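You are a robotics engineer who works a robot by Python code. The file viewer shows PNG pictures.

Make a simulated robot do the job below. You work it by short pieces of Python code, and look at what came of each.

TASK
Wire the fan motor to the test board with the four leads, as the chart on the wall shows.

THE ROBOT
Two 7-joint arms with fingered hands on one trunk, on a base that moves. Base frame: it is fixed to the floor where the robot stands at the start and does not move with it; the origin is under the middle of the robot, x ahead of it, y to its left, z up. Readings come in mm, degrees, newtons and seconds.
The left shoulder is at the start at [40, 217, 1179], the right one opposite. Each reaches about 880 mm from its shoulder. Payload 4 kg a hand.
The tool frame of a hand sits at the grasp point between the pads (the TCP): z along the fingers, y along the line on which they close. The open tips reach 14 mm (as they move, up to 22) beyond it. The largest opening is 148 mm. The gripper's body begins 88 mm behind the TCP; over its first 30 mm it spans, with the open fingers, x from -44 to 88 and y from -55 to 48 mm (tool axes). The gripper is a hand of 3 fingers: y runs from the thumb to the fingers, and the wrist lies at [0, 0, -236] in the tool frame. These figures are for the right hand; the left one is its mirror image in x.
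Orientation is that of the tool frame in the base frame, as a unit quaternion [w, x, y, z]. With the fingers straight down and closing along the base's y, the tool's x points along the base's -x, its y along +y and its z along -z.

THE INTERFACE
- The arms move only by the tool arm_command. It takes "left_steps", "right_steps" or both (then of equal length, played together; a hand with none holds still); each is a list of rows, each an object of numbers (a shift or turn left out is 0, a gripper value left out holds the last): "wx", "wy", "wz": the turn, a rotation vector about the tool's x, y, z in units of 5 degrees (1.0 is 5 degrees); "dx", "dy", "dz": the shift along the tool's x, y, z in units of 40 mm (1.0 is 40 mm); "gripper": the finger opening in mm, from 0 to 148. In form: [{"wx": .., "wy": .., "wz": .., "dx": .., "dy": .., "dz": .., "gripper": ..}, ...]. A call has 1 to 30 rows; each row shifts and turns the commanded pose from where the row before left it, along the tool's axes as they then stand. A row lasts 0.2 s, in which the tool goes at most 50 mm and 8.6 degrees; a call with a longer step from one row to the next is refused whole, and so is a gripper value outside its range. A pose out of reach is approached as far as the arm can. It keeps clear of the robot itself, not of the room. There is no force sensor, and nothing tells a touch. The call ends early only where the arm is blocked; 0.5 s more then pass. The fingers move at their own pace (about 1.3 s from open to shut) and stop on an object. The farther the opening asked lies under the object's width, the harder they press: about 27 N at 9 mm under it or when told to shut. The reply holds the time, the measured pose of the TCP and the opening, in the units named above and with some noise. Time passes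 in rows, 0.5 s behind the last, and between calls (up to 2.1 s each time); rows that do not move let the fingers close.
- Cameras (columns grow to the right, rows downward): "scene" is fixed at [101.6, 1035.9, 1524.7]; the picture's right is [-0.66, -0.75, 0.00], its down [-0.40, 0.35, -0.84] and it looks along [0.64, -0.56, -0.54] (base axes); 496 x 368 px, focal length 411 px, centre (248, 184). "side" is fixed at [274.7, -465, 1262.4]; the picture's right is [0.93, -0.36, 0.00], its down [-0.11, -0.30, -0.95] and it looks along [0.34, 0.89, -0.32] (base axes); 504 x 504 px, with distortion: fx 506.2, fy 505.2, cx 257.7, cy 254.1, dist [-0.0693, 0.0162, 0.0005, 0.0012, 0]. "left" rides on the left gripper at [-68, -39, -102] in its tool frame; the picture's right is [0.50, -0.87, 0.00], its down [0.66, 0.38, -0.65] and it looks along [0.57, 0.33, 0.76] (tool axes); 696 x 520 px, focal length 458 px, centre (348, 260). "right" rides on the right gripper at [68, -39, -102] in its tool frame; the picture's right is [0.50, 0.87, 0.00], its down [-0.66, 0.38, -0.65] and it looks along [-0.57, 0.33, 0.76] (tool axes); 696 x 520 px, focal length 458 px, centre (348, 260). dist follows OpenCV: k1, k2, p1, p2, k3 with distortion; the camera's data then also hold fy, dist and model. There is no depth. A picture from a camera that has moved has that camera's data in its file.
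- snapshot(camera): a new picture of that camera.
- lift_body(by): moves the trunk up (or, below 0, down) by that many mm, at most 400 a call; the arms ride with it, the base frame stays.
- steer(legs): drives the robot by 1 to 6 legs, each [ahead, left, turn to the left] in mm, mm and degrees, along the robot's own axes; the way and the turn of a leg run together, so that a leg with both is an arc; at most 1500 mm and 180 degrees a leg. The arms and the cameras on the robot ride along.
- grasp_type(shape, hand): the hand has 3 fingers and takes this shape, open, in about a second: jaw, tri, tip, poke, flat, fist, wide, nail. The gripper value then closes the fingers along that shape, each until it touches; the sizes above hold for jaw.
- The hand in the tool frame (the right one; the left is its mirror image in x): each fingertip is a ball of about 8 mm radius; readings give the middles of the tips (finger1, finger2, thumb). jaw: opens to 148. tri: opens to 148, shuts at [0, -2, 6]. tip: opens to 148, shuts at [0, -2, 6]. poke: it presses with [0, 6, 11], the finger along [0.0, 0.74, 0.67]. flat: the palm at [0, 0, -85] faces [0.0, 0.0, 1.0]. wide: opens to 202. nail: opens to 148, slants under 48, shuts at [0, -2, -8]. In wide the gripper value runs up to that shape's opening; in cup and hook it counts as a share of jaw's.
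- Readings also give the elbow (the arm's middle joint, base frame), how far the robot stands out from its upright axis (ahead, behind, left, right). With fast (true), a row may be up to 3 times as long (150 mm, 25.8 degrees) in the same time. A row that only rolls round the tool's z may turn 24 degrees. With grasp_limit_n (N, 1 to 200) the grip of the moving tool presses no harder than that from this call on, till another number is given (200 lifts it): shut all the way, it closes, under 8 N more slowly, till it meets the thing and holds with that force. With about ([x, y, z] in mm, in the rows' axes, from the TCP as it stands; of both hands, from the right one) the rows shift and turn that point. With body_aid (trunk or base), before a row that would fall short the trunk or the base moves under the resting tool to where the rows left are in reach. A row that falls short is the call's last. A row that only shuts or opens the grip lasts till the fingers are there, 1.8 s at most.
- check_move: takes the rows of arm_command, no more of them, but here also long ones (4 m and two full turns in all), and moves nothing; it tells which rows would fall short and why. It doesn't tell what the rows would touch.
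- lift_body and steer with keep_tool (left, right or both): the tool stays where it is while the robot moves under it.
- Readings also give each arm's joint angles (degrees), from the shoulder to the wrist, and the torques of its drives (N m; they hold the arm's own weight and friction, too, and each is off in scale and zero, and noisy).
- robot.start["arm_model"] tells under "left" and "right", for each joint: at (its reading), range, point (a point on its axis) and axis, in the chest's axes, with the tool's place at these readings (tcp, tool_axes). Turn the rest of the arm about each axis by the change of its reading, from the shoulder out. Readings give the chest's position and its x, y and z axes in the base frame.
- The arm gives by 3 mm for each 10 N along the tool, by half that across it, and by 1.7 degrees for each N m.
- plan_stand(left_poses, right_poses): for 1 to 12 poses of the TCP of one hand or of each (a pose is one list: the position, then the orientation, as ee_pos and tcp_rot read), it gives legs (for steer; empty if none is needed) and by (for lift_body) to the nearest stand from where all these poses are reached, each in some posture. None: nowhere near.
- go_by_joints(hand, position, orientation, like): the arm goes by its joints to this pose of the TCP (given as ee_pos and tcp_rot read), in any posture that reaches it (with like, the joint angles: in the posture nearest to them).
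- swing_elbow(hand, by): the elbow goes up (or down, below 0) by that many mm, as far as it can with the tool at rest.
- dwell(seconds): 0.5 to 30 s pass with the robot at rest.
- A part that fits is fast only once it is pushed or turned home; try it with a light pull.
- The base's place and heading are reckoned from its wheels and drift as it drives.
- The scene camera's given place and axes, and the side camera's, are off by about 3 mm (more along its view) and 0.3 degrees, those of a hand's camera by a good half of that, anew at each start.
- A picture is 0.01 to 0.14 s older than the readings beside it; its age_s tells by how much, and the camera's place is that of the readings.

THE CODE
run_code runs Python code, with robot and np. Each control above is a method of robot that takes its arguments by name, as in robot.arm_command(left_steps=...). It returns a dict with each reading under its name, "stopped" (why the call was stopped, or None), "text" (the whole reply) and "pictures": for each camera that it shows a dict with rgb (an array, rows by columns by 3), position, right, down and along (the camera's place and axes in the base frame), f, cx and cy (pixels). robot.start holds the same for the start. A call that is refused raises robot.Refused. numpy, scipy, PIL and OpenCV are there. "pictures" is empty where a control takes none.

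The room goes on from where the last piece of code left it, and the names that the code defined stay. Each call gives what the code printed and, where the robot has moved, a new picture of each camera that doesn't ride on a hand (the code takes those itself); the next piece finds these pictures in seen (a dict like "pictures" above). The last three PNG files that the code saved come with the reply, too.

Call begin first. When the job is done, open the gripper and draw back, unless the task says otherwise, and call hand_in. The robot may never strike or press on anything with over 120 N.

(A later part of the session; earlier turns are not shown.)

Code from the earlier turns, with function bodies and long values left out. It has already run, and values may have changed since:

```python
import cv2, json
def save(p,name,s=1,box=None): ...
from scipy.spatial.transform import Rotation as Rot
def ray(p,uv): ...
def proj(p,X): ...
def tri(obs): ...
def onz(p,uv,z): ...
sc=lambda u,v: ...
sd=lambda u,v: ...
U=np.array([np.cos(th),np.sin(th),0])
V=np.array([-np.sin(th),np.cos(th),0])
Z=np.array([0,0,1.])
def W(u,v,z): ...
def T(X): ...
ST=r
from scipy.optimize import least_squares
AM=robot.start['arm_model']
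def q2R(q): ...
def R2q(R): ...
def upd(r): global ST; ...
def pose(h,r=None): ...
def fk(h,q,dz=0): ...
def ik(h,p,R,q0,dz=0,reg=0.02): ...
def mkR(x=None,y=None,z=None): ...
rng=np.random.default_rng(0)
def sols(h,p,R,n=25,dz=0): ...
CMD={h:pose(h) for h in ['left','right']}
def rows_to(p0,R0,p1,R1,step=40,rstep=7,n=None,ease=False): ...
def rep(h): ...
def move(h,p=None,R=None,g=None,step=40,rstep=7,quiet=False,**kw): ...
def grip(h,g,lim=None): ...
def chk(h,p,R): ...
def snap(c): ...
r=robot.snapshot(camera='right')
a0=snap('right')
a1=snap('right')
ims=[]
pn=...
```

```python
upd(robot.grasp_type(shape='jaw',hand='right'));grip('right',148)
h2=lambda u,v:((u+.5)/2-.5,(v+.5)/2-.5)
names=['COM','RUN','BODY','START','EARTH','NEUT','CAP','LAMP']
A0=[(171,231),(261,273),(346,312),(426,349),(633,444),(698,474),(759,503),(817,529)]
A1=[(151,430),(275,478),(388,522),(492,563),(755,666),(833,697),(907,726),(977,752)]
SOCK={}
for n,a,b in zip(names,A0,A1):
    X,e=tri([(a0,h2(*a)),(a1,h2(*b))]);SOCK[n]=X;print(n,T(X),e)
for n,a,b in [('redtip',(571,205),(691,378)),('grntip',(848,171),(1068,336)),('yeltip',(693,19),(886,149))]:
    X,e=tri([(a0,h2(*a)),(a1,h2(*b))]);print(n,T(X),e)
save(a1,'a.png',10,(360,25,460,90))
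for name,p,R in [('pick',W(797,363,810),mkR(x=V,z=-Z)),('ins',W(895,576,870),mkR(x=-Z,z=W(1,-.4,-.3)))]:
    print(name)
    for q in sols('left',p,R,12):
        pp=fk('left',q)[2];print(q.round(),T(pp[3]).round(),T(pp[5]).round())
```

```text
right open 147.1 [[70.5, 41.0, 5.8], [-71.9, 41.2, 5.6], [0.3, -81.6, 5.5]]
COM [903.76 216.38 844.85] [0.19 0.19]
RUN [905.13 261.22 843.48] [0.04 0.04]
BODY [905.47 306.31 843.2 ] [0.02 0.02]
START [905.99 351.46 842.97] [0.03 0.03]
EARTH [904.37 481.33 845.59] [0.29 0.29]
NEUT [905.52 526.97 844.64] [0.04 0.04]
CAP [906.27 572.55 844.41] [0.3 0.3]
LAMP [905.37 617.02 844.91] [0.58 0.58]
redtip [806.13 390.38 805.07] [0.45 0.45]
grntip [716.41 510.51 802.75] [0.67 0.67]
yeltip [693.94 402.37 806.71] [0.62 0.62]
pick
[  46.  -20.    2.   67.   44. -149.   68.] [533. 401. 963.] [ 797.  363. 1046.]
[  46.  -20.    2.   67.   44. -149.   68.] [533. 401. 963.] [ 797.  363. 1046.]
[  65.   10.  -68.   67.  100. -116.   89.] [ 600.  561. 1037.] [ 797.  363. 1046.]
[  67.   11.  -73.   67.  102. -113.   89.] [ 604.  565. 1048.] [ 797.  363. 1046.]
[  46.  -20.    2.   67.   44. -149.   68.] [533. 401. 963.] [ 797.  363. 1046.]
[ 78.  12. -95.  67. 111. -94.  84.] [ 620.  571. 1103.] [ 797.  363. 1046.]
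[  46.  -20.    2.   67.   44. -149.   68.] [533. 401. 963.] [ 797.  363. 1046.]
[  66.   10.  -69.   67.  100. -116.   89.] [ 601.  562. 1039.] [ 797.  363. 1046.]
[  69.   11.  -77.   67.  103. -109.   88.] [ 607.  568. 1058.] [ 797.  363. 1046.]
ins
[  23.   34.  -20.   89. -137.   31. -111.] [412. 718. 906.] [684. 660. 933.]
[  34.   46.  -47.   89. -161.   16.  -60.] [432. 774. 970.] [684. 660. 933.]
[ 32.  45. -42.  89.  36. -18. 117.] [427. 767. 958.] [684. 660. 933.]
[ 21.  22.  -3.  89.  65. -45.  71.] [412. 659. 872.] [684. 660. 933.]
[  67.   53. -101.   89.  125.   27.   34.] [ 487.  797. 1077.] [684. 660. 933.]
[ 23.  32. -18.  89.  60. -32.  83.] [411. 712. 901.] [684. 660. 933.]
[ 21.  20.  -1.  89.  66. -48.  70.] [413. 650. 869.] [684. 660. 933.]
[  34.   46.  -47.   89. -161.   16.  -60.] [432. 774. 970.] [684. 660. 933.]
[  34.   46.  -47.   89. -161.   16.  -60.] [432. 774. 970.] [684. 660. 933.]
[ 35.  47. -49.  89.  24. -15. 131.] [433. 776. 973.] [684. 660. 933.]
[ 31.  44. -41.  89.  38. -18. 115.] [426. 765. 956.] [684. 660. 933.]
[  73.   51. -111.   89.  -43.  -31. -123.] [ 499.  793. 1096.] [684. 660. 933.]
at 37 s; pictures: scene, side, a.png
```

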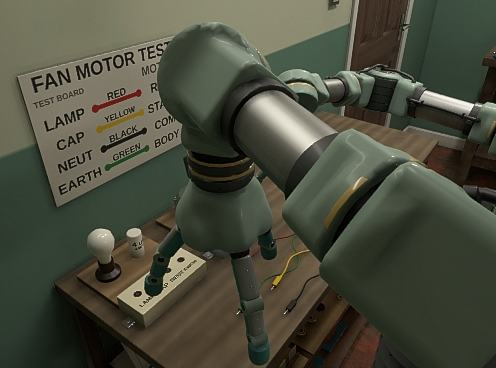

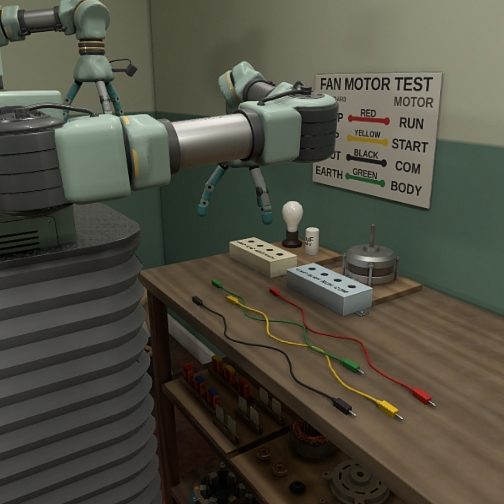

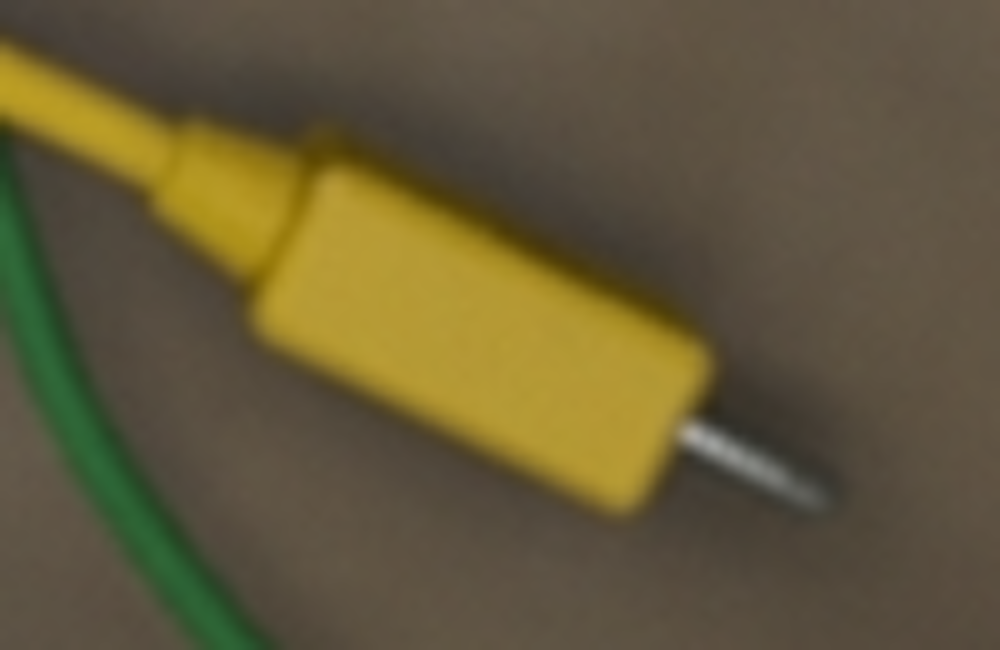

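```python
CAM={'right':(np.array([68,-39,-102.]),np.array([-0.5647,0.3259,0.7583])),'left':(np.array([-68,-39,-102.]),np.array([0.5647,0.3259,0.7583]))}
def aim(h,R,target,dist):
    c,a=CAM[h]; return target-R@a*dist-R@c
def Rz(d): return Rot.from_rotvec(Z*np.radians(d)).as_matrix()
R0=mkR(x=-U,z=-Z)
CAL={'right':[a0,a1],'left':[]}
for yaw,tv,dist in [(0,300,330),(-30,290,340),(40,330,360),(40,520,360)]:
    R=Rz(yaw)@R0;p=aim('right',R,W(880,tv,844),dist)
    print(yaw,T(p));chk('right',p,R)
```

```text
0 [761.65 231.45 992.24]
every row is in reach
right fingertips at the last pose, as now bent (base frame): [[611.0, 418.0, 989.0], [749.0, 450.0, 989.0], [707.0, 314.0, 989.0]]
-30 [736.71 289.81 999.82]
every row is in reach
right fingertips at the last pose, as now bent (base frame): [[596.0, 505.0, 996.0], [732.0, 463.0, 997.0], [628.0, 367.0, 996.0]]
40 [ 826.71  183.04 1014.99]
every row is in reach
right fingertips at the last pose, as now bent (base frame): [[688.0, 329.0, 1012.0], [774.0, 442.0, 1012.0], [829.0, 311.0, 1012.0]]
40 [ 826.71  373.04 1014.99]
every row is in reach
right fingertips at the last pose, as now bent (base frame): [[646.0, 514.0, 1012.0], [732.0, 627.0, 1012.0], [787.0, 497.0, 1012.0]]
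at 37 s; pictures: scene, side
```

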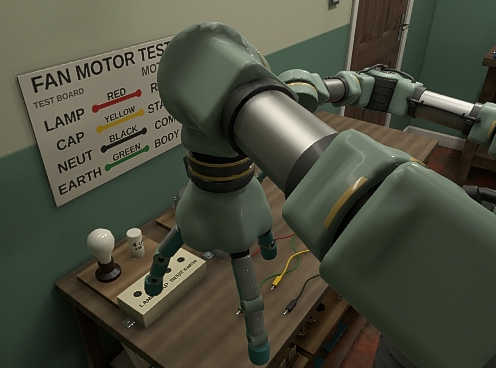

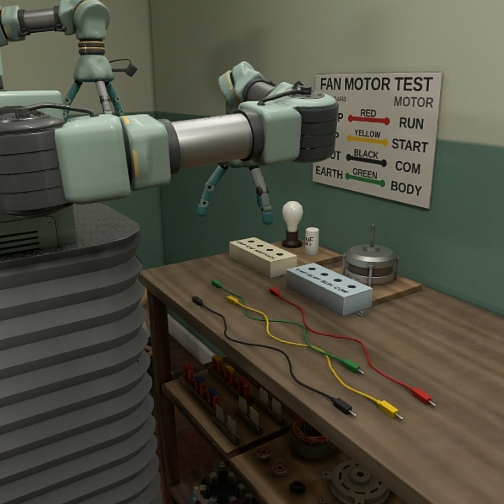

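```python
ims=[]
for yaw,tv,dist in [(-30,290,340),(0,300,330),(40,520,360),(40,330,360)]:
    R=Rz(yaw)@R0;p=aim('right',R,W(880,tv,844),dist)
    move('right',p,R);upd(robot.dwell(seconds=0.5))
    q=snap('right');CAL['right'].append(q);ims.append(q['rgb'])
save(np.vstack([np.hstack(ims[:2]),np.hstack(ims[2:])]),'a.png')
```

```text
right t 38.7 T [ 733.6  288.1 1002.5] err [-3.1 -1.7  2.7] [ 0.1  0.3 -0. ] open 147.2 q [  89   14  -77   88 -138  129  148] elb [ 626.   32. 1178.] stop None
right t 40.8 T [760.3 230.2 995.7] err [-1.4 -1.3  3.5] [0.  0.2 0.1] open 147.2 q [  92   21  -82   86 -130  122  114] elb [ 616.   -8. 1192.] stop None
right t 43.1 T [ 827.6  378.4 1019.4] err [0.9 5.3 4.4] [0. 0. 0.] open 147.2 q [  99  -11  -92   36 -121  116   59] elb [ 611.  191. 1231.] stop None
right t 45.3 T [ 826.   182.6 1019.3] err [-0.7 -0.4  4.3] [ 0.1 -0.1 -0.1] open 147.2 q [  98   20  -91   68 -122  116   60] elb [ 614.   -5. 1226.] stop None
at 46 s; pictures: scene, side, a.png
```

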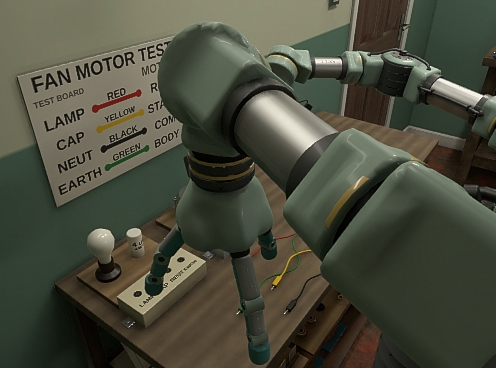

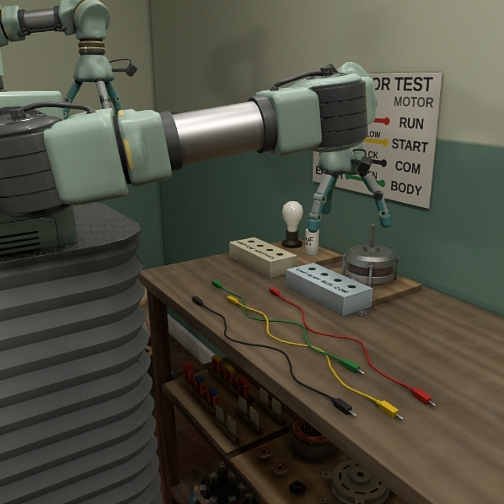

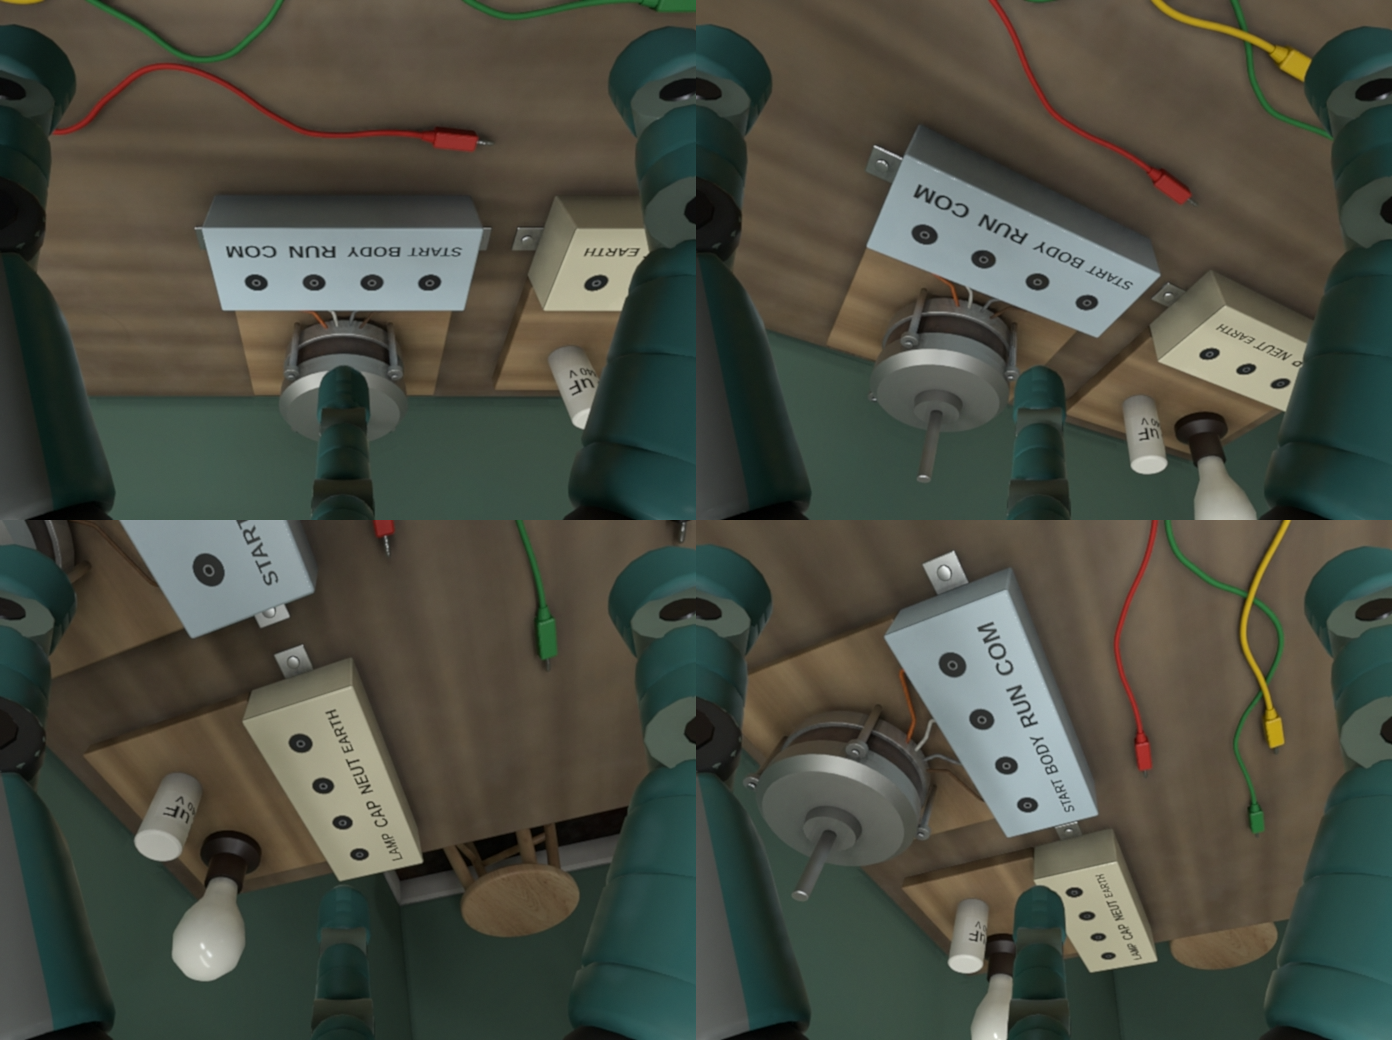

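```python
from scipy.ndimage import map_coordinates
def projN(p,X):
    d=np.array(X,float)-p['position'];zz=d@p['along']
    return np.stack([p['cx']+p['f']*(d@p['right'])/zz,p['cy']+p['f']*(d@p['down'])/zz],-1)
def rect(p,c,half=20,res=0.2,e1=None,e2=None):
    e1=-V if e1 is None else e1; e2=-U if e2 is None else e2
    s=np.arange(-half,half+res/2,res);a,b=np.meshgrid(s,s)
    uv=projN(p,c+a[...,None]*e1+b[...,None]*e2).astype(np.float32)
    return cv2.remap(np.asarray(p['rgb']),uv[...,0],uv[...,1],cv2.INTER_CUBIC),s
def findsock(p,c):
    c=np.array(c,float)
    uv=projN(p,c)
    if not(15<uv[0]<680 and 15<uv[1]<505): return None
    im,s=rect(p,c,20,0.2);g=im.astype(float).mean(2)
    hi=np.percentile(g,70);lo=np.percentile(g,4)
    m=(g<(hi+lo)/2).astype(np.uint8)
    cs,_=cv2.findContours(m,cv2.RETR_EXTERNAL,cv2.CHAIN_APPROX_NONE)
    for k in cs:
        A=cv2.contourArea(k)*0.04
        (x,y),rr=cv2.minEnclosingCircle(k)
        if 150<A<330 and A/(np.pi*(rr*.2)**2)>0.85:
            M=cv2.moments(k);x=M['m10']/M['m00'];y=M['m01']/M['m00']
            X=c-V*(x*.2-20)-U*(y*.2-20)
            return projN(p,X),X,np.sqrt(A/np.pi)
    return None
def corr(p,x):
    Rc=np.stack([p['right'],p['down'],p['along']],1)
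    u_,_,vt=np.linalg.svd(Rc);Rc=u_@vt
    R2=Rc@Rot.from_rotvec(np.radians(x[3:6])).as_matrix()
    q=dict(p);q.update(position=np.array(p['position'])+Rc@x[:3],right=R2[:,0],down=R2[:,1],along=R2[:,2],f=p['f']*(1+x[6]/100) if len(x)>6 else p['f'])
    return q
def getobs(h):
    ob=[]
    for i,p in enumerate(CAL[h]):
        for j,n in enumerate(names):
            f=findsock(p,SOCK[n])
            if f: ob.append((h,i,j,f[0]))
    return ob
def bundle(ob,verbose=True):
    keys=sorted(set((h,i) for h,i,_,_ in ob))
    def unpack(x):
        cam={'right':x[:6],'left':x[6:12]};S_=x[12:36].reshape(8,3);pe=x[36:].reshape(-1,6)
        return cam,S_,pe
    def f(x):
        cam,S_,pe=unpack(x);cs={k:corr(CAL[k[0]][k[1]],cam[k[0]]+pe[n]) for n,k in enumerate(keys)}
        r=[(projN(cs[h,i],S_[j])-uv)/0.15 for h,i,j,uv in ob]
        pr=np.r_[x[:12]/np.array([2,2,2,.2,.2,.2]*2),(pe/np.array([.3,.3,.3,.07,.07,.07])).ravel(),(S_[:,2]-S_[:,2].mean())/0.1]
        return np.r_[np.ravel(r),pr]
    x0=np.r_[np.zeros(12),np.ravel([SOCK[n] for n in names]),np.zeros(6*len(keys))]
    s=least_squares(f,x0);cam,S_,pe=unpack(s.x)
    if verbose: print(cam);print(T(S_));print(pe);print('rms px',np.sqrt(np.mean(s.fun[:2*len(ob)]**2))*.15)
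    return cam,S_
ob=getobs('right');print(len(ob))
for p in CAL['right']:
    print([ (n,T(f[1])[:2].round(1).tolist(),round(f[2],1)) for n in names for f in [findsock(p,SOCK[n])] if f])
CC,S_=bundle(ob)
```

```text
41
[('COM', [903.9, 216.6], np.float64(8.5)), ('RUN', [905.1, 261.4], np.float64(8.5)), ('BODY', [905.6, 306.6], np.float64(8.5)), ('START', [906.1, 351.7], np.float64(8.5)), ('EARTH', [905.1, 481.6], np.float64(8.4)), ('NEUT', [905.9, 527.1], np.float64(8.3)), ('CAP', [906.3, 572.5], np.float64(8.5)), ('LAMP', [906.3, 617.3], np.float64(8.4))]
[('COM', [903.6, 216.4], np.float64(8.6)), ('RUN', [905.2, 261.3], np.float64(8.7)), ('BODY', [905.7, 306.6], np.float64(8.7)), ('START', [906.0, 351.9], np.float64(8.6)), ('EARTH', [904.1, 481.5], np.float64(8.4)), ('NEUT', [905.2, 527.3], np.float64(8.4)), ('CAP', [905.7, 572.8], np.float64(8.5)), ('LAMP', [905.4, 617.4], np.float64(8.5))]
[('COM', [903.3, 216.1], np.float64(8.6)), ('RUN', [904.8, 261.1], np.float64(8.7)), ('BODY', [905.3, 306.5], np.float64(8.8)), ('START', [905.7, 351.9], np.float64(8.7)), ('EARTH', [903.9, 481.4], np.float64(8.6))]
[('COM', [903.8, 217.0], np.float64(8.7)), ('RUN', [905.2, 262.4], np.float64(8.8)), ('BODY', [905.6, 307.9], np.float64(8.8)), ('START', [906.1, 353.4], np.float64(8.7)), ('EARTH', [904.4, 481.7], np.float64(8.4)), ('NEUT', [905.3, 528.1], np.float64(8.4)), ('CAP', [905.7, 573.7], np.float64(8.5))]
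[('START', [904.7, 355.1], np.float64(8.9)), ('EARTH', [903.9, 484.1], np.float64(8.7)), ('NEUT', [904.3, 529.8], np.float64(8.6)), ('CAP', [904.5, 575.1], np.float64(8.6)), ('LAMP', [904.4, 619.6], np.float64(8.4))]
[('COM', [903.7, 217.4], np.float64(8.8)), ('RUN', [904.3, 263.2], np.float64(8.8)), ('BODY', [904.5, 308.8], np.float64(8.8)), ('START', [904.6, 354.4], np.float64(8.6)), ('EARTH', [903.9, 482.2], np.float64(8.4)), ('NEUT', [904.3, 528.8], np.float64(8.5)), ('CAP', [904.5, 574.5], np.float64(8.4)), ('LAMP', [904.4, 618.8], np.float64(8.4))]
{'right': array([ 1.91, -0.73, -0.62,  0.21,  0.01, -0.17]), 'left': array([ 0.,  0., -0.,  0.,  0., -0.])}
[[902.65 217.5  842.76]
 [902.61 262.78 842.77]
 [902.56 308.1  842.78]
 [902.55 353.28 842.78]
 [902.41 483.76 842.8 ]
 [902.35 528.88 842.79]
 [902.32 574.07 842.78]
 [902.28 619.08 842.77]]
[[ 0.25  0.06 -0.09  0.01  0.11 -0.07]
 [ 0.22  0.04  0.37  0.01  0.05  0.02]
 [-0.08 -0.06  0.18  0.02 -0.05 -0.04]
 [-0.26 -0.14 -0.29  0.01 -0.01  0.  ]
 [-0.06 -0.25 -0.45  0.02 -0.04  0.05]
 [-0.03  0.33  0.25 -0.05 -0.06  0.02]]
rms px 0.03938617910896457
at 46 s; pictures: none, as the robot has not moved
```

```python
def gbj(h,p,R,like):
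    q,e=ik(h,p,R,like);print('ik',q.round(),round(e,2))
    r=upd(robot.go_by_joints(hand=h,position=[float(x) for x in p],orientation=R2q(R),like=[float(x) for x in q]))
    CMD[h]=(np.array(p,float),R);rep(h);CMD[h]=pose(h)
move('right',W(700,0,1120),R0)
gbj('right',W(680,-30,1100),mkR(x=V,z=-Z),[90,30,-100,80,110,-90,50])
gbj('left',W(680,600,1100),mkR(x=V,z=-Z),[90,30,-100,80,110,-90,80])
```

```text
right t 48.4 T [ 695.     0.7 1123.3] err [-5.   0.7  3.3] [-0.2  0.   0.3] open 147.2 q [ 113   52  -90   98 -124  135   88] elb [ 494. -175. 1276.] stop None
ik [ 128.   55. -116.  101.  149. -113.   79.] 0.01
right t 55.8 T [ 680.8  -29.4 1100.3] err [0.8 0.6 0.3] [0.  0.2 0.1] open 147.2 q [ 130   55 -118  102  149 -112   78] elb [ 449. -191. 1315.] stop None
ik [ 123.   52. -108.  103.  149. -115.   87.] 0.01
left t 63.2 T [ 680.6  600.6 1101. ] err [0.6 0.6 1. ] [ 0.1  0.2 -0.2] open 147.9 q [ 124   52 -109  105  149 -114   87] elb [ 474.  792. 1312.] stop None
at 63 s; pictures: scene, side
```

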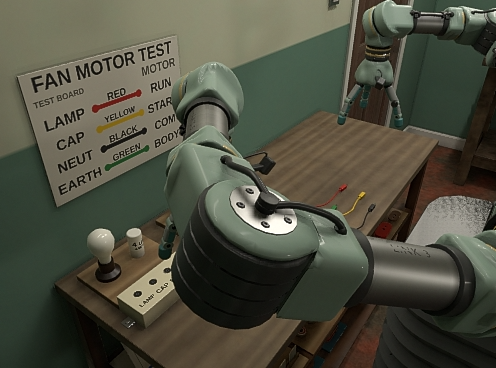

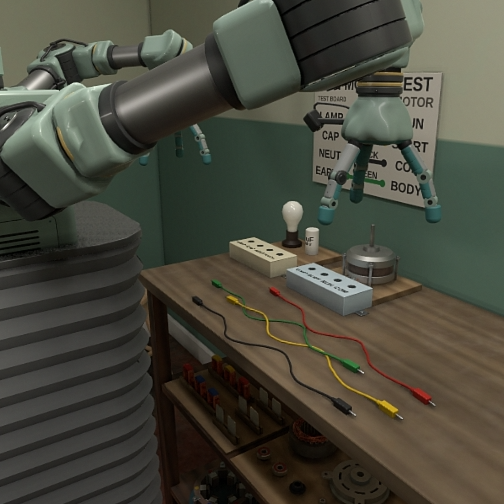

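```python
RL=mkR(x=V,z=-Z)
ims=[]
def Rins(h,yaw,pitch):
    # hand pointing along heading yaw (deg from U toward V), pitch below horizontal, camera on top
    z=W(np.cos(np.radians(yaw))*np.cos(np.radians(pitch)),np.sin(np.radians(yaw))*np.cos(np.radians(pitch)),-np.sin(np.radians(pitch)))
    return mkR(x=(Z if h=='right' else -Z)+1e-6*z,z=z) if pitch<89 else None
for R,tv,dist in [(Rz(-50)@RL,550,330),(RL,520,340),(Rz(-40)@RL,380,360),(Rins('left',-30,35),520,280),(Rins('left',-30,15),550,260),(Rins('left',-50,15),330,270)]:
    p=aim('left',R,W(885,tv,844),dist)
    print(T(p))
    if p[2]<930: p[2]=930
    move('left',p,R);upd(robot.dwell(seconds=0.5))
    q=snap('left');CAL['left'].append(q);ims.append(q['rgb'])
save(np.vstack([np.hstack(ims[:2]),np.hstack(ims[2:4]),np.hstack(ims[4:])]),'a.png')
```

```text
[750.28 526.44 992.24]
left t 65.4 T [751.5 528.4 992.8] err [1.3 2.  0.6] [-0.1 -0.1  0.2] open 147.9 q [  99   40  -94   95  132 -111   41] elb [ 558.  737. 1220.] stop None
[813.19 396.   999.82]
left t 68.1 T [ 814.1  395.2 1000.7] err [ 0.9 -0.8  0.9] [-0.2 -0.1  0.3] open 147.9 q [ 104   16 -104   71  137 -102   84] elb [ 617.  600. 1258.] stop None
[ 738.04  326.71 1014.99]
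left t 70.5 T [ 740.6  325.3 1012.5] err [ 2.5 -1.4 -2.5] [ 0.1 -0.2  0.3] open 147.9 q [ 103   13  -97   86  136 -105   65] elb [ 618.  580. 1257.] stop None
[825.37 494.09 981.1 ]
left t 74.8 T [825.3 494.  982.2] err [-0.1 -0.   1.1] [ 0.1 -0.2  0.3] open 147.9 q [ 73  56 -78 116  60 -53 147] elb [ 484.  810. 1116.] stop None
[800.2  546.15 944.76]
left t 76.6 T [801.2 548.  942. ] err [ 1.   1.9 -2.8] [-0.  -0.1  0.1] open 147.9 q [ 38  64 -57 116  13 -22 156] elb [ 388.  840. 1041.] stop None
[797.73 357.78 952.18]
left t 78.7 T [798.7 361.6 950.9] err [ 0.9  3.9 -1.3] [-0.1 -0.   0.4] open 147.9 q [ 56  46 -75 112  28 -21 140] elb [ 496.  769. 1031.] stop None
at 79 s; pictures: scene, side, a.png
```

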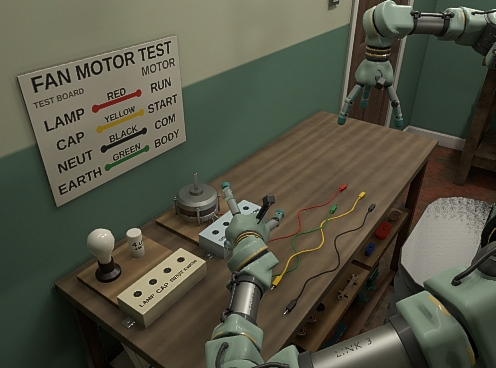

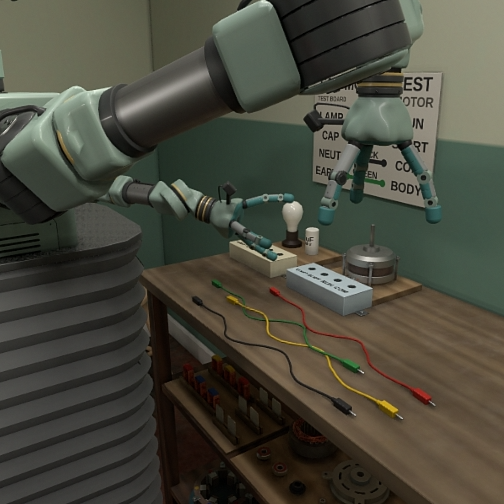

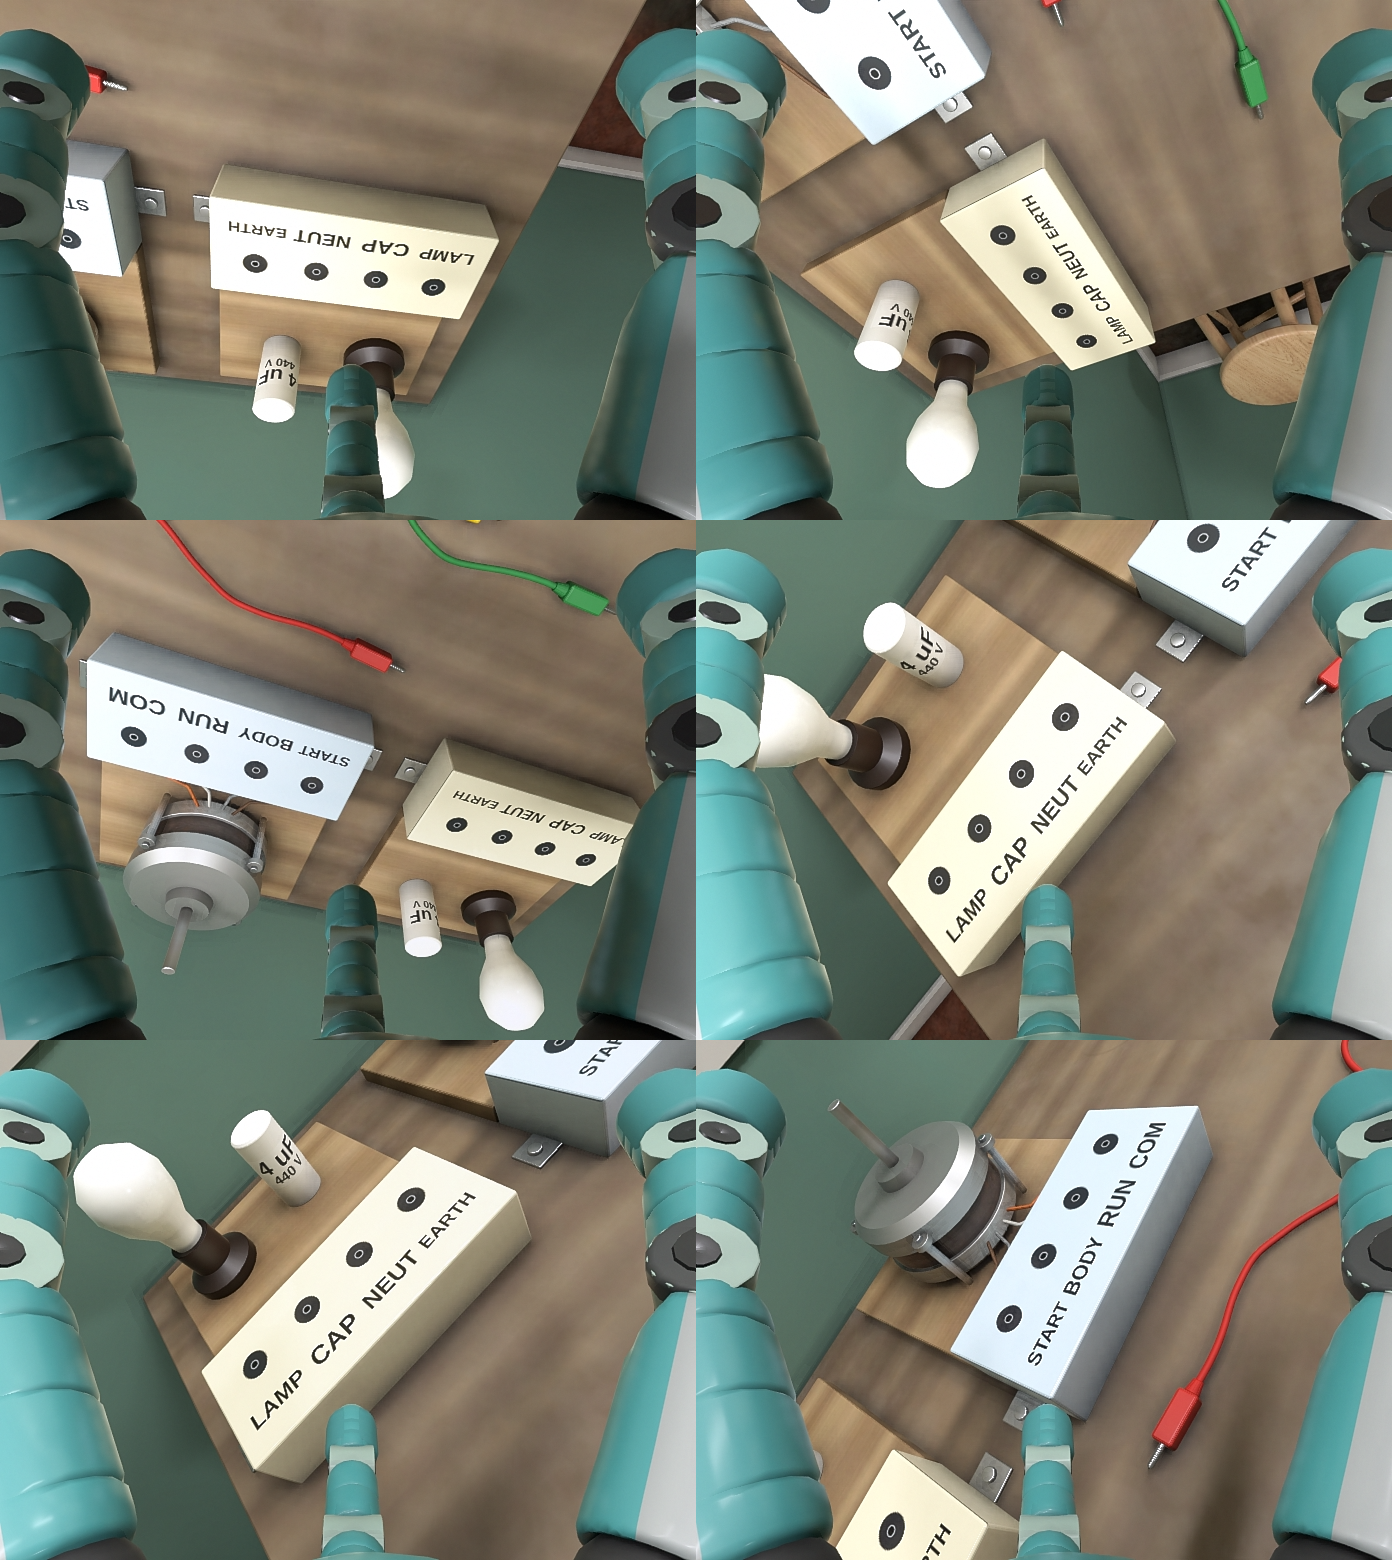

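```python
for n,X in zip(names,S_): SOCK[n]=X
move('left',W(760,600,1000),Rins('left',-40,30))
ims=[]
for R,tv,dist in [(Rins('right',50,45),260,300),(Rins('right',30,30),290,270),(Rins('right',45,15),300,260)]:
    p=aim('right',R,W(885,tv,844),dist)
    print(T(p))
    if p[2]<950: p[2]=950
    move('right',p,R);upd(robot.dwell(seconds=0.5))
    q=snap('right');CAL['right'].append(q);ims.append(q['rgb'])
ob=getobs('right')+getobs('left');print(len(ob))
CC,S_=bundle(ob)
save(np.hstack(ims[1:]),'a.png')
```

```text
left t 81.3 T [759.7 600.  999.5] err [-0.3 -0.  -0.5] [-0.1 -0.1  0.2] open 147.9 q [ 105   77 -121  116   93  -16   90] elb [ 374.  874. 1201.] stop None
[ 829.03  284.73 1004.44]
right t 84.0 T [ 827.1  284.  1002.6] err [-2.  -0.7 -1.8] [-0.2  0.1 -0.1] open 147.2 q [  99   34 -104  102   86  -43  130] elb [ 584.  -88. 1224.] stop None
[820.02 309.06 968.52]
right t 85.8 T [821.  307.3 968.6] err [ 1.  -1.7  0.1] [-0.1  0.2 -0.2] open 147.2 q [ 67  30 -79 115  42 -73 173] elb [ 572.  -63. 1062.] stop None
[802.09 281.77 944.76]
right t 87.7 T [800.9 278.6 950.6] err [-1.2 -3.2  0.6] [-0.3 -0.2 -0.1] open 147.2 q [ 50  41 -68 114  25 -34 145] elb [ 496. -123. 1000.] stop None
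85
{'right': array([ 1.24, -0.59,  0.05,  0.07,  0.04, -0.17]), 'left': array([-2.01, -0.27, -1.33,  0.07,  0.14, -0.02])}
[[902.81 217.94 844.12]
 [902.78 263.03 844.13]
 [902.78 308.17 844.14]
 [902.75 353.16 844.19]
 [902.72 483.32 844.2 ]
 [902.71 528.36 844.17]
 [902.7  573.49 844.16]
 [902.7  618.47 844.15]]
[[ 0.23 -0.04 -0.24 -0.    0.08  0.09]
 [-0.24  0.29  0.42 -0.01 -0.06 -0.09]
 [-0.18  0.03 -0.67 -0.02 -0.03 -0.01]
 [ 0.45 -0.22  0.45  0.02  0.11 -0.02]
 [ 0.05  0.02  0.24 -0.01  0.01  0.02]
 [-0.35 -0.08 -0.22  0.03 -0.09  0.  ]
 [ 0.19 -0.06 -0.25  0.07  0.09 -0.07]
 [ 0.19  0.02  0.18  0.01  0.05 -0.  ]
 [ 0.09 -0.04  0.12  0.01  0.02 -0.02]
 [-0.03 -0.04 -0.17  0.    0.01 -0.01]
 [-0.11 -0.5  -1.15  0.05 -0.05  0.07]
 [ 0.1   0.46  0.44 -0.01 -0.06  0.03]
 [ 0.29  0.54  0.11 -0.16  0.08  0.  ]
 [-0.24 -0.12 -0.06  0.04 -0.06 -0.03]
 [-0.44 -0.28  0.78 -0.01 -0.07  0.02]]
rms px 0.04975419215148289
at 88 s; pictures: scene, side, a.png
```

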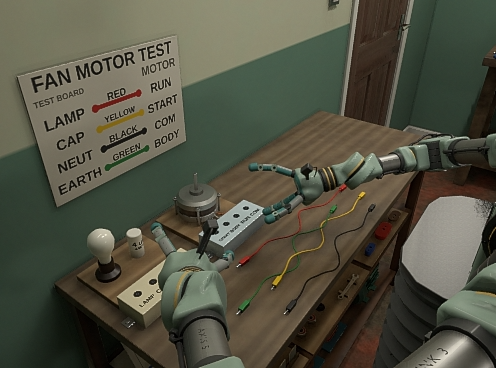

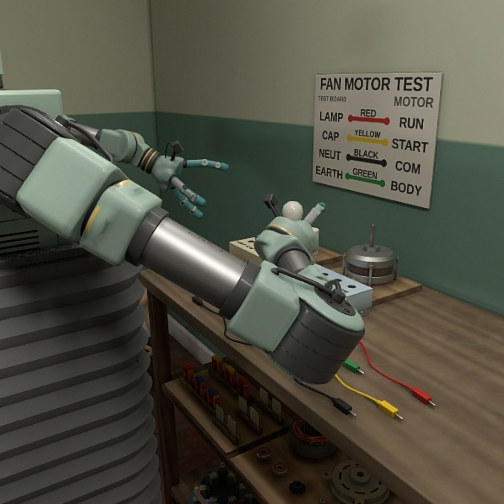

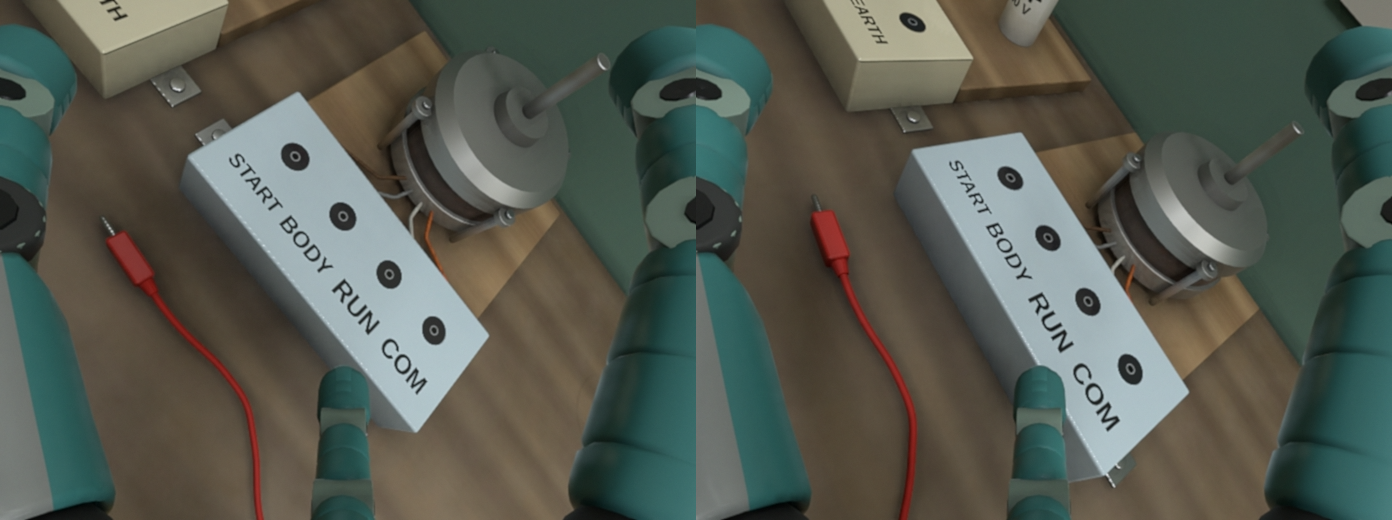

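```python
for n,X in zip(names,S_): SOCK[n]=X
def S(c):
    p=snap(c)
    if c in CC:
        q=corr(p,CC[c]);q['raw']=p;return q
    return p
grip('right',27)
move('right',W(760,280,1000),Rins('right',20,15)@Rot.from_rotvec([0,0,np.radians(-0)]).as_matrix())
R=Rins('left',-60,-25)
tgt=pose('right')[0]
p=aim('left',R,tgt,240);print(T(p))
R=Rins('left',-65,10);p=aim('left',R,tgt,250);print(T(p))
chk('left',p,R)
```

```text
right open 25.2 [[17.7, 10.5, 5.5], [-17.9, 10.4, 5.9], [-0.2, -22.3, 5.9]]
right t 92.0 T [ 759.3  281.  1001.1] err [-0.7  1.   1.1] [-0.3 -0.1 -0.2] open 24.9 q [ 32  19 -46 134  22 -92 157] elb [469.  -5. 887.] stop None
[ 674.84  348.85 1028.5 ]
[ 689.74  329.65 1088.37]
every row is in reach
left fingertips at the last pose, as now bent (base frame): [[644.0, 484.0, 1156.0], [629.0, 504.0, 1017.0], [539.0, 419.0, 1086.0]]
at 92 s; pictures: scene, side
```

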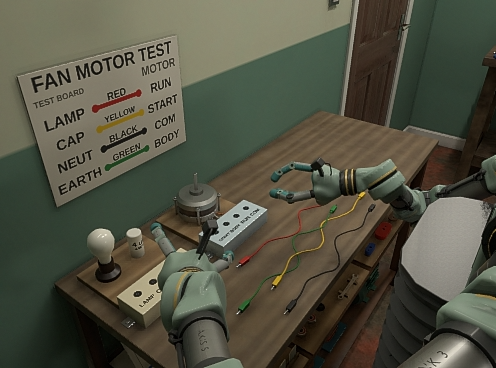

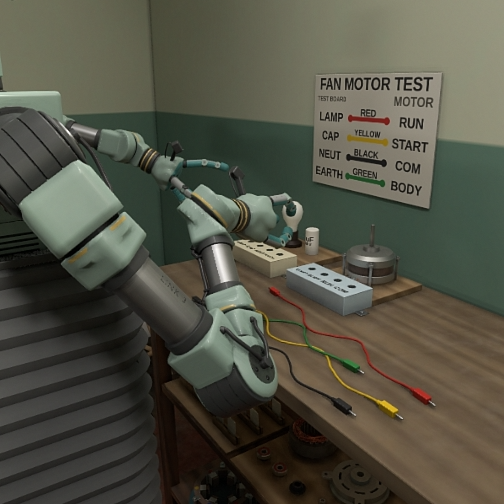

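```python
upd(robot.swing_elbow(hand='right',by=150));rep('right')
def camR(h,yaw,down):
    # tool orientation whose camera looks along heading yaw (from U to V), 'down' degrees below horizontal, hand pointing lower than the camera axis
    a=W(np.cos(np.radians(yaw))*np.cos(np.radians(down)),np.sin(np.radians(yaw))*np.cos(np.radians(down)),-np.sin(np.radians(down)))
    at=CAM[h][1]/np.linalg.norm(CAM[h][1])
    A=mkR(x=np.array([0,0,1.]),z=at);B=mkR(x=-Z,z=a)
    return B@A.T
R=camR('left',-100,25);p=aim('left',R,pose('right')[0],300);print(T(p),T(R[:,2]))
move('left',W(760,600,1080),camR('left',-40,45))
chk('left',p,R)
```

```text
right t 93.1 T [ 759.2  280.8 1001.5] err [-0.8  0.8  1.5] [-0.2 -0.3 -0.1] open 24.9 q [ 42  26 -60 134  22 -94 172] elb [502. -48. 940.] stop None
[ 786.9   436.82 1067.61] [-0.07 -0.41 -0.91]
left t 98.4 T [ 760.8  600.3 1079. ] err [ 0.8  0.3 -1. ] [-0.1  0.   0.2] open 147.9 q [ 112   47 -100   89  142 -113  -21] elb [ 519.  772. 1278.] stop None
every row is in reach
left fingertips at the last pose, as now bent (base frame): [[599.0, 631.0, 1044.0], [675.0, 523.0, 1095.0], [741.0, 638.0, 1045.0]]
at 98 s; pictures: scene, side
```

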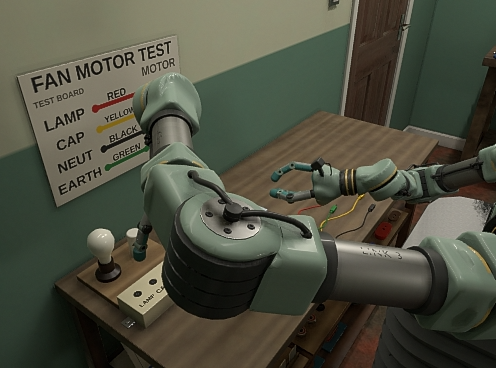

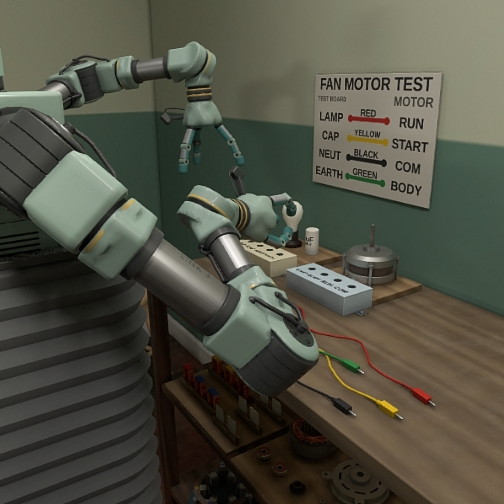

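```python
move('left',p,R)
def crop(p,X,half=100,s=3):
    uv=projN(p,X).round().astype(int)
    im=np.pad(np.asarray(p['rgb']),((400,400),(400,400),(0,0)))
    im=im[uv[1]+400-half:uv[1]+400+half,uv[0]+400-half:uv[0]+400+half]
    return cv2.resize(im,None,fx=s,fy=s,interpolation=cv2.INTER_CUBIC)
ims=[]
for sh,g in [('jaw',27),('jaw',12),('tip',27),('nail',27)]:
    if ST['right_shape']!=sh: upd(robot.grasp_type(shape=sh,hand='right'))
    grip('right',g);upd(robot.dwell(seconds=1));print(ST['right_fingertips'])
    q=S('left');pp,RR=pose('right');ims.append(crop(q,pp-RR[:,2]*35,110,3))
save(np.vstack([np.hstack(ims[:2]),np.hstack(ims[2:])]),'a.png')
upd(robot.grasp_type(shape='jaw',hand='right'));grip('right',60)
```

```text
left t 100.8 T [ 787.1  435.7 1066.8] err [ 0.2 -1.2 -0.8] [ 0.2 -0.2  0.2] open 147.9 q [  94   33  -77   77  145 -111  -76] elb [ 585.  700. 1210.] stop None
right open 24.9 [[17.7, 10.5, 5.5], [-17.9, 10.4, 5.9], [-0.1, -20.9, 6.0]]
[[17.7, 10.5, 5.5], [-17.9, 10.4, 5.9], [-0.1, -20.9, 6.0]]
right open 11.0 [[11.6, 7.5, 5.5], [-11.4, 5.8, 6.2], [-0.1, -14.3, 6.1]]
[[11.6, 7.5, 5.5], [-12.4, 7.1, 5.6], [-0.1, -14.3, 6.1]]
right open 26.4 [[15.7, 9.4, 5.0], [-15.2, 9.0, 5.8], [-0.2, -19.7, 5.1]]
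[[18.5, 9.8, 6.0], [-17.8, 9.5, 6.4], [0.3, -21.5, 6.2]]
right open 28.5 [[19.5, 10.7, -7.9], [-19.1, 10.8, -7.7], [0.6, -22.4, -7.6]]
[[19.5, 10.7, -7.9], [-19.1, 10.8, -7.7], [0.5, -20.6, -8.7]]
right open 54.5 [[24.8, 14.1, 3.6], [-25.9, 15.3, 4.7], [0.2, -33.8, 4.9]]
at 117 s; pictures: scene, side, a.png
```

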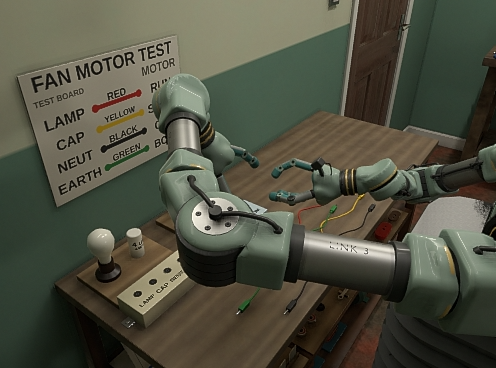

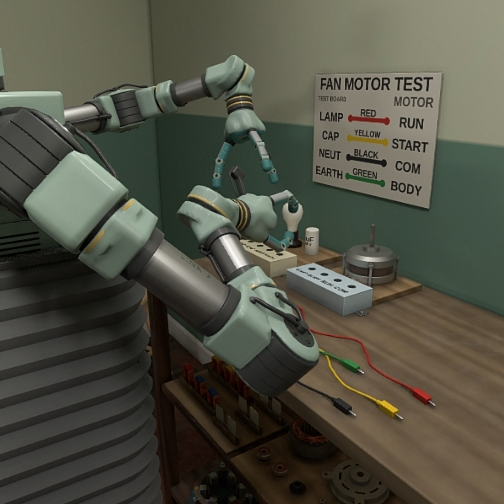

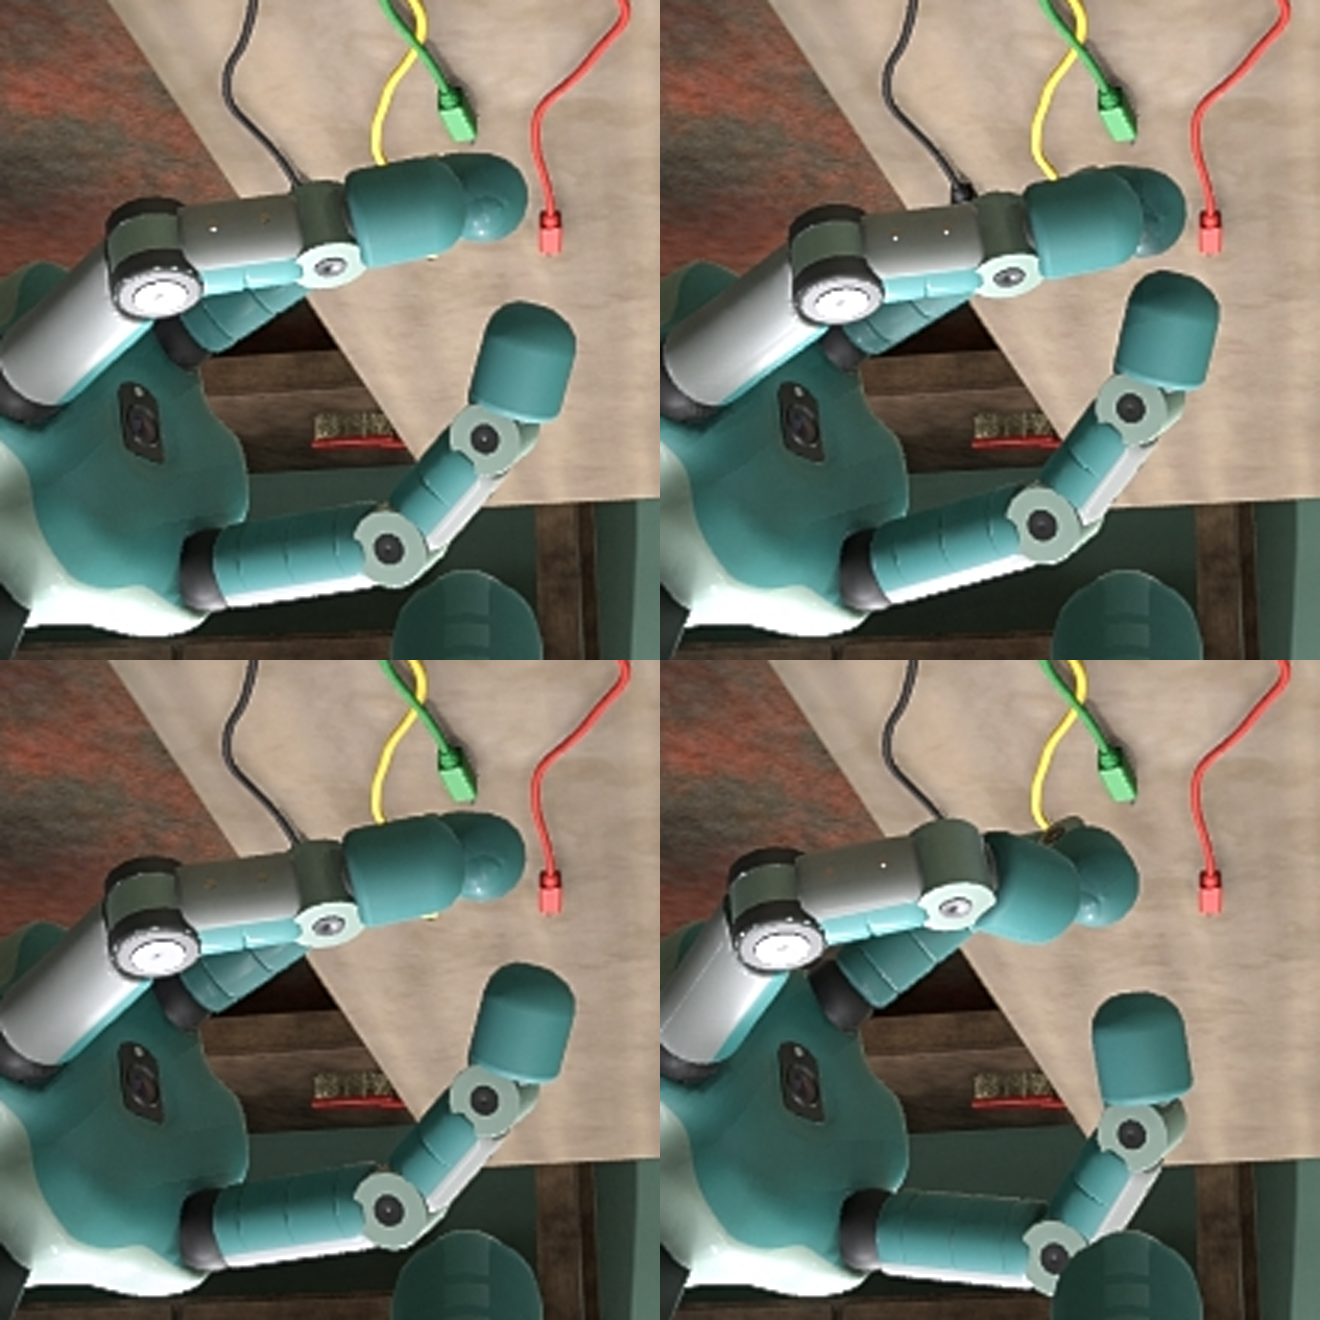

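```python
move('left',W(760,560,1080),camR('left',-70,45))
move('right',W(740,100,1060),Rins('right',60,60))
move('right',W(700,-20,1060),R0)
grip('right',100)
B=[]
for yaw,down,dist in [(-90,50,230),(-10,45,230),(50,55,230)]:
    R=camR('left',yaw,down);p=aim('left',R,W(800,372,805),dist);print(T(p))
    move('left',p,R);upd(robot.dwell(seconds=0.5));B.append(S('left'))
save(np.hstack([crop(q,W(803,368,805),70,5) for q in B[:2]]),'a.png');save(crop(B[2],W(803,368,805),70,5),'b.png')
print([projN(q,W(803,368,805)).round() for q in B])
```

```text
left t 118.3 T [ 759.9  559.  1080.1] err [-0.1 -1.   0.1] [-0.1 -0.1  0.5] open 147.9 q [ 108   43  -94   89  143 -116  -44] elb [ 537.  755. 1269.] stop None
right t 120.7 T [ 738.2   99.8 1060.6] err [-1.8 -0.2  0.6] [-0.  -0.1 -0.2] open 59.4 q [  78   53  -55  109  127 -104  117] elb [ 500. -186. 1145.] stop None
right t 125.8 T [ 701.2  -20.6 1057.7] err [ 1.2 -0.6 -2.3] [ 0.   0.1 -0.2] open 59.4 q [  96   56  -76  101  149 -137    9] elb [ 493. -193. 1211.] stop None
right open 97.9 [[50.1, 28.3, 6.7], [-50.7, 28.7, 5.9], [-0.3, -57.8, 6.3]]
[800.21 442.69 878.26]
left t 129.3 T [803.6 440.1 875. ] err [ 3.4 -2.6 -3.3] [-0.  -0.1  0.5] open 147.9 q [  83   23  -90   76  117 -104  -64] elb [ 608.  642. 1137.] stop None
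[724.39 385.55 871.82]
left t 132.8 T [726.3 384.5 871. ] err [ 1.9 -1.  -0.8] [ 0.3 -0.3  0.2] open 147.9 q [  90   23 -104   99  108  -88   34] elb [ 611.  643. 1178.] stop None
[758.67 323.08 884.15]
left t 135.5 T [760.2 321.2 883.3] err [ 1.6 -1.9 -0.8] [ 0.  -0.2  0.3] open 147.9 q [  93   11 -109   78  126  -83   77] elb [ 629.  570. 1200.] stop None
[array([347., 268.]), array([342., 264.]), array([347., 260.])]
at 136 s; pictures: scene, side, a.png, b.png
```

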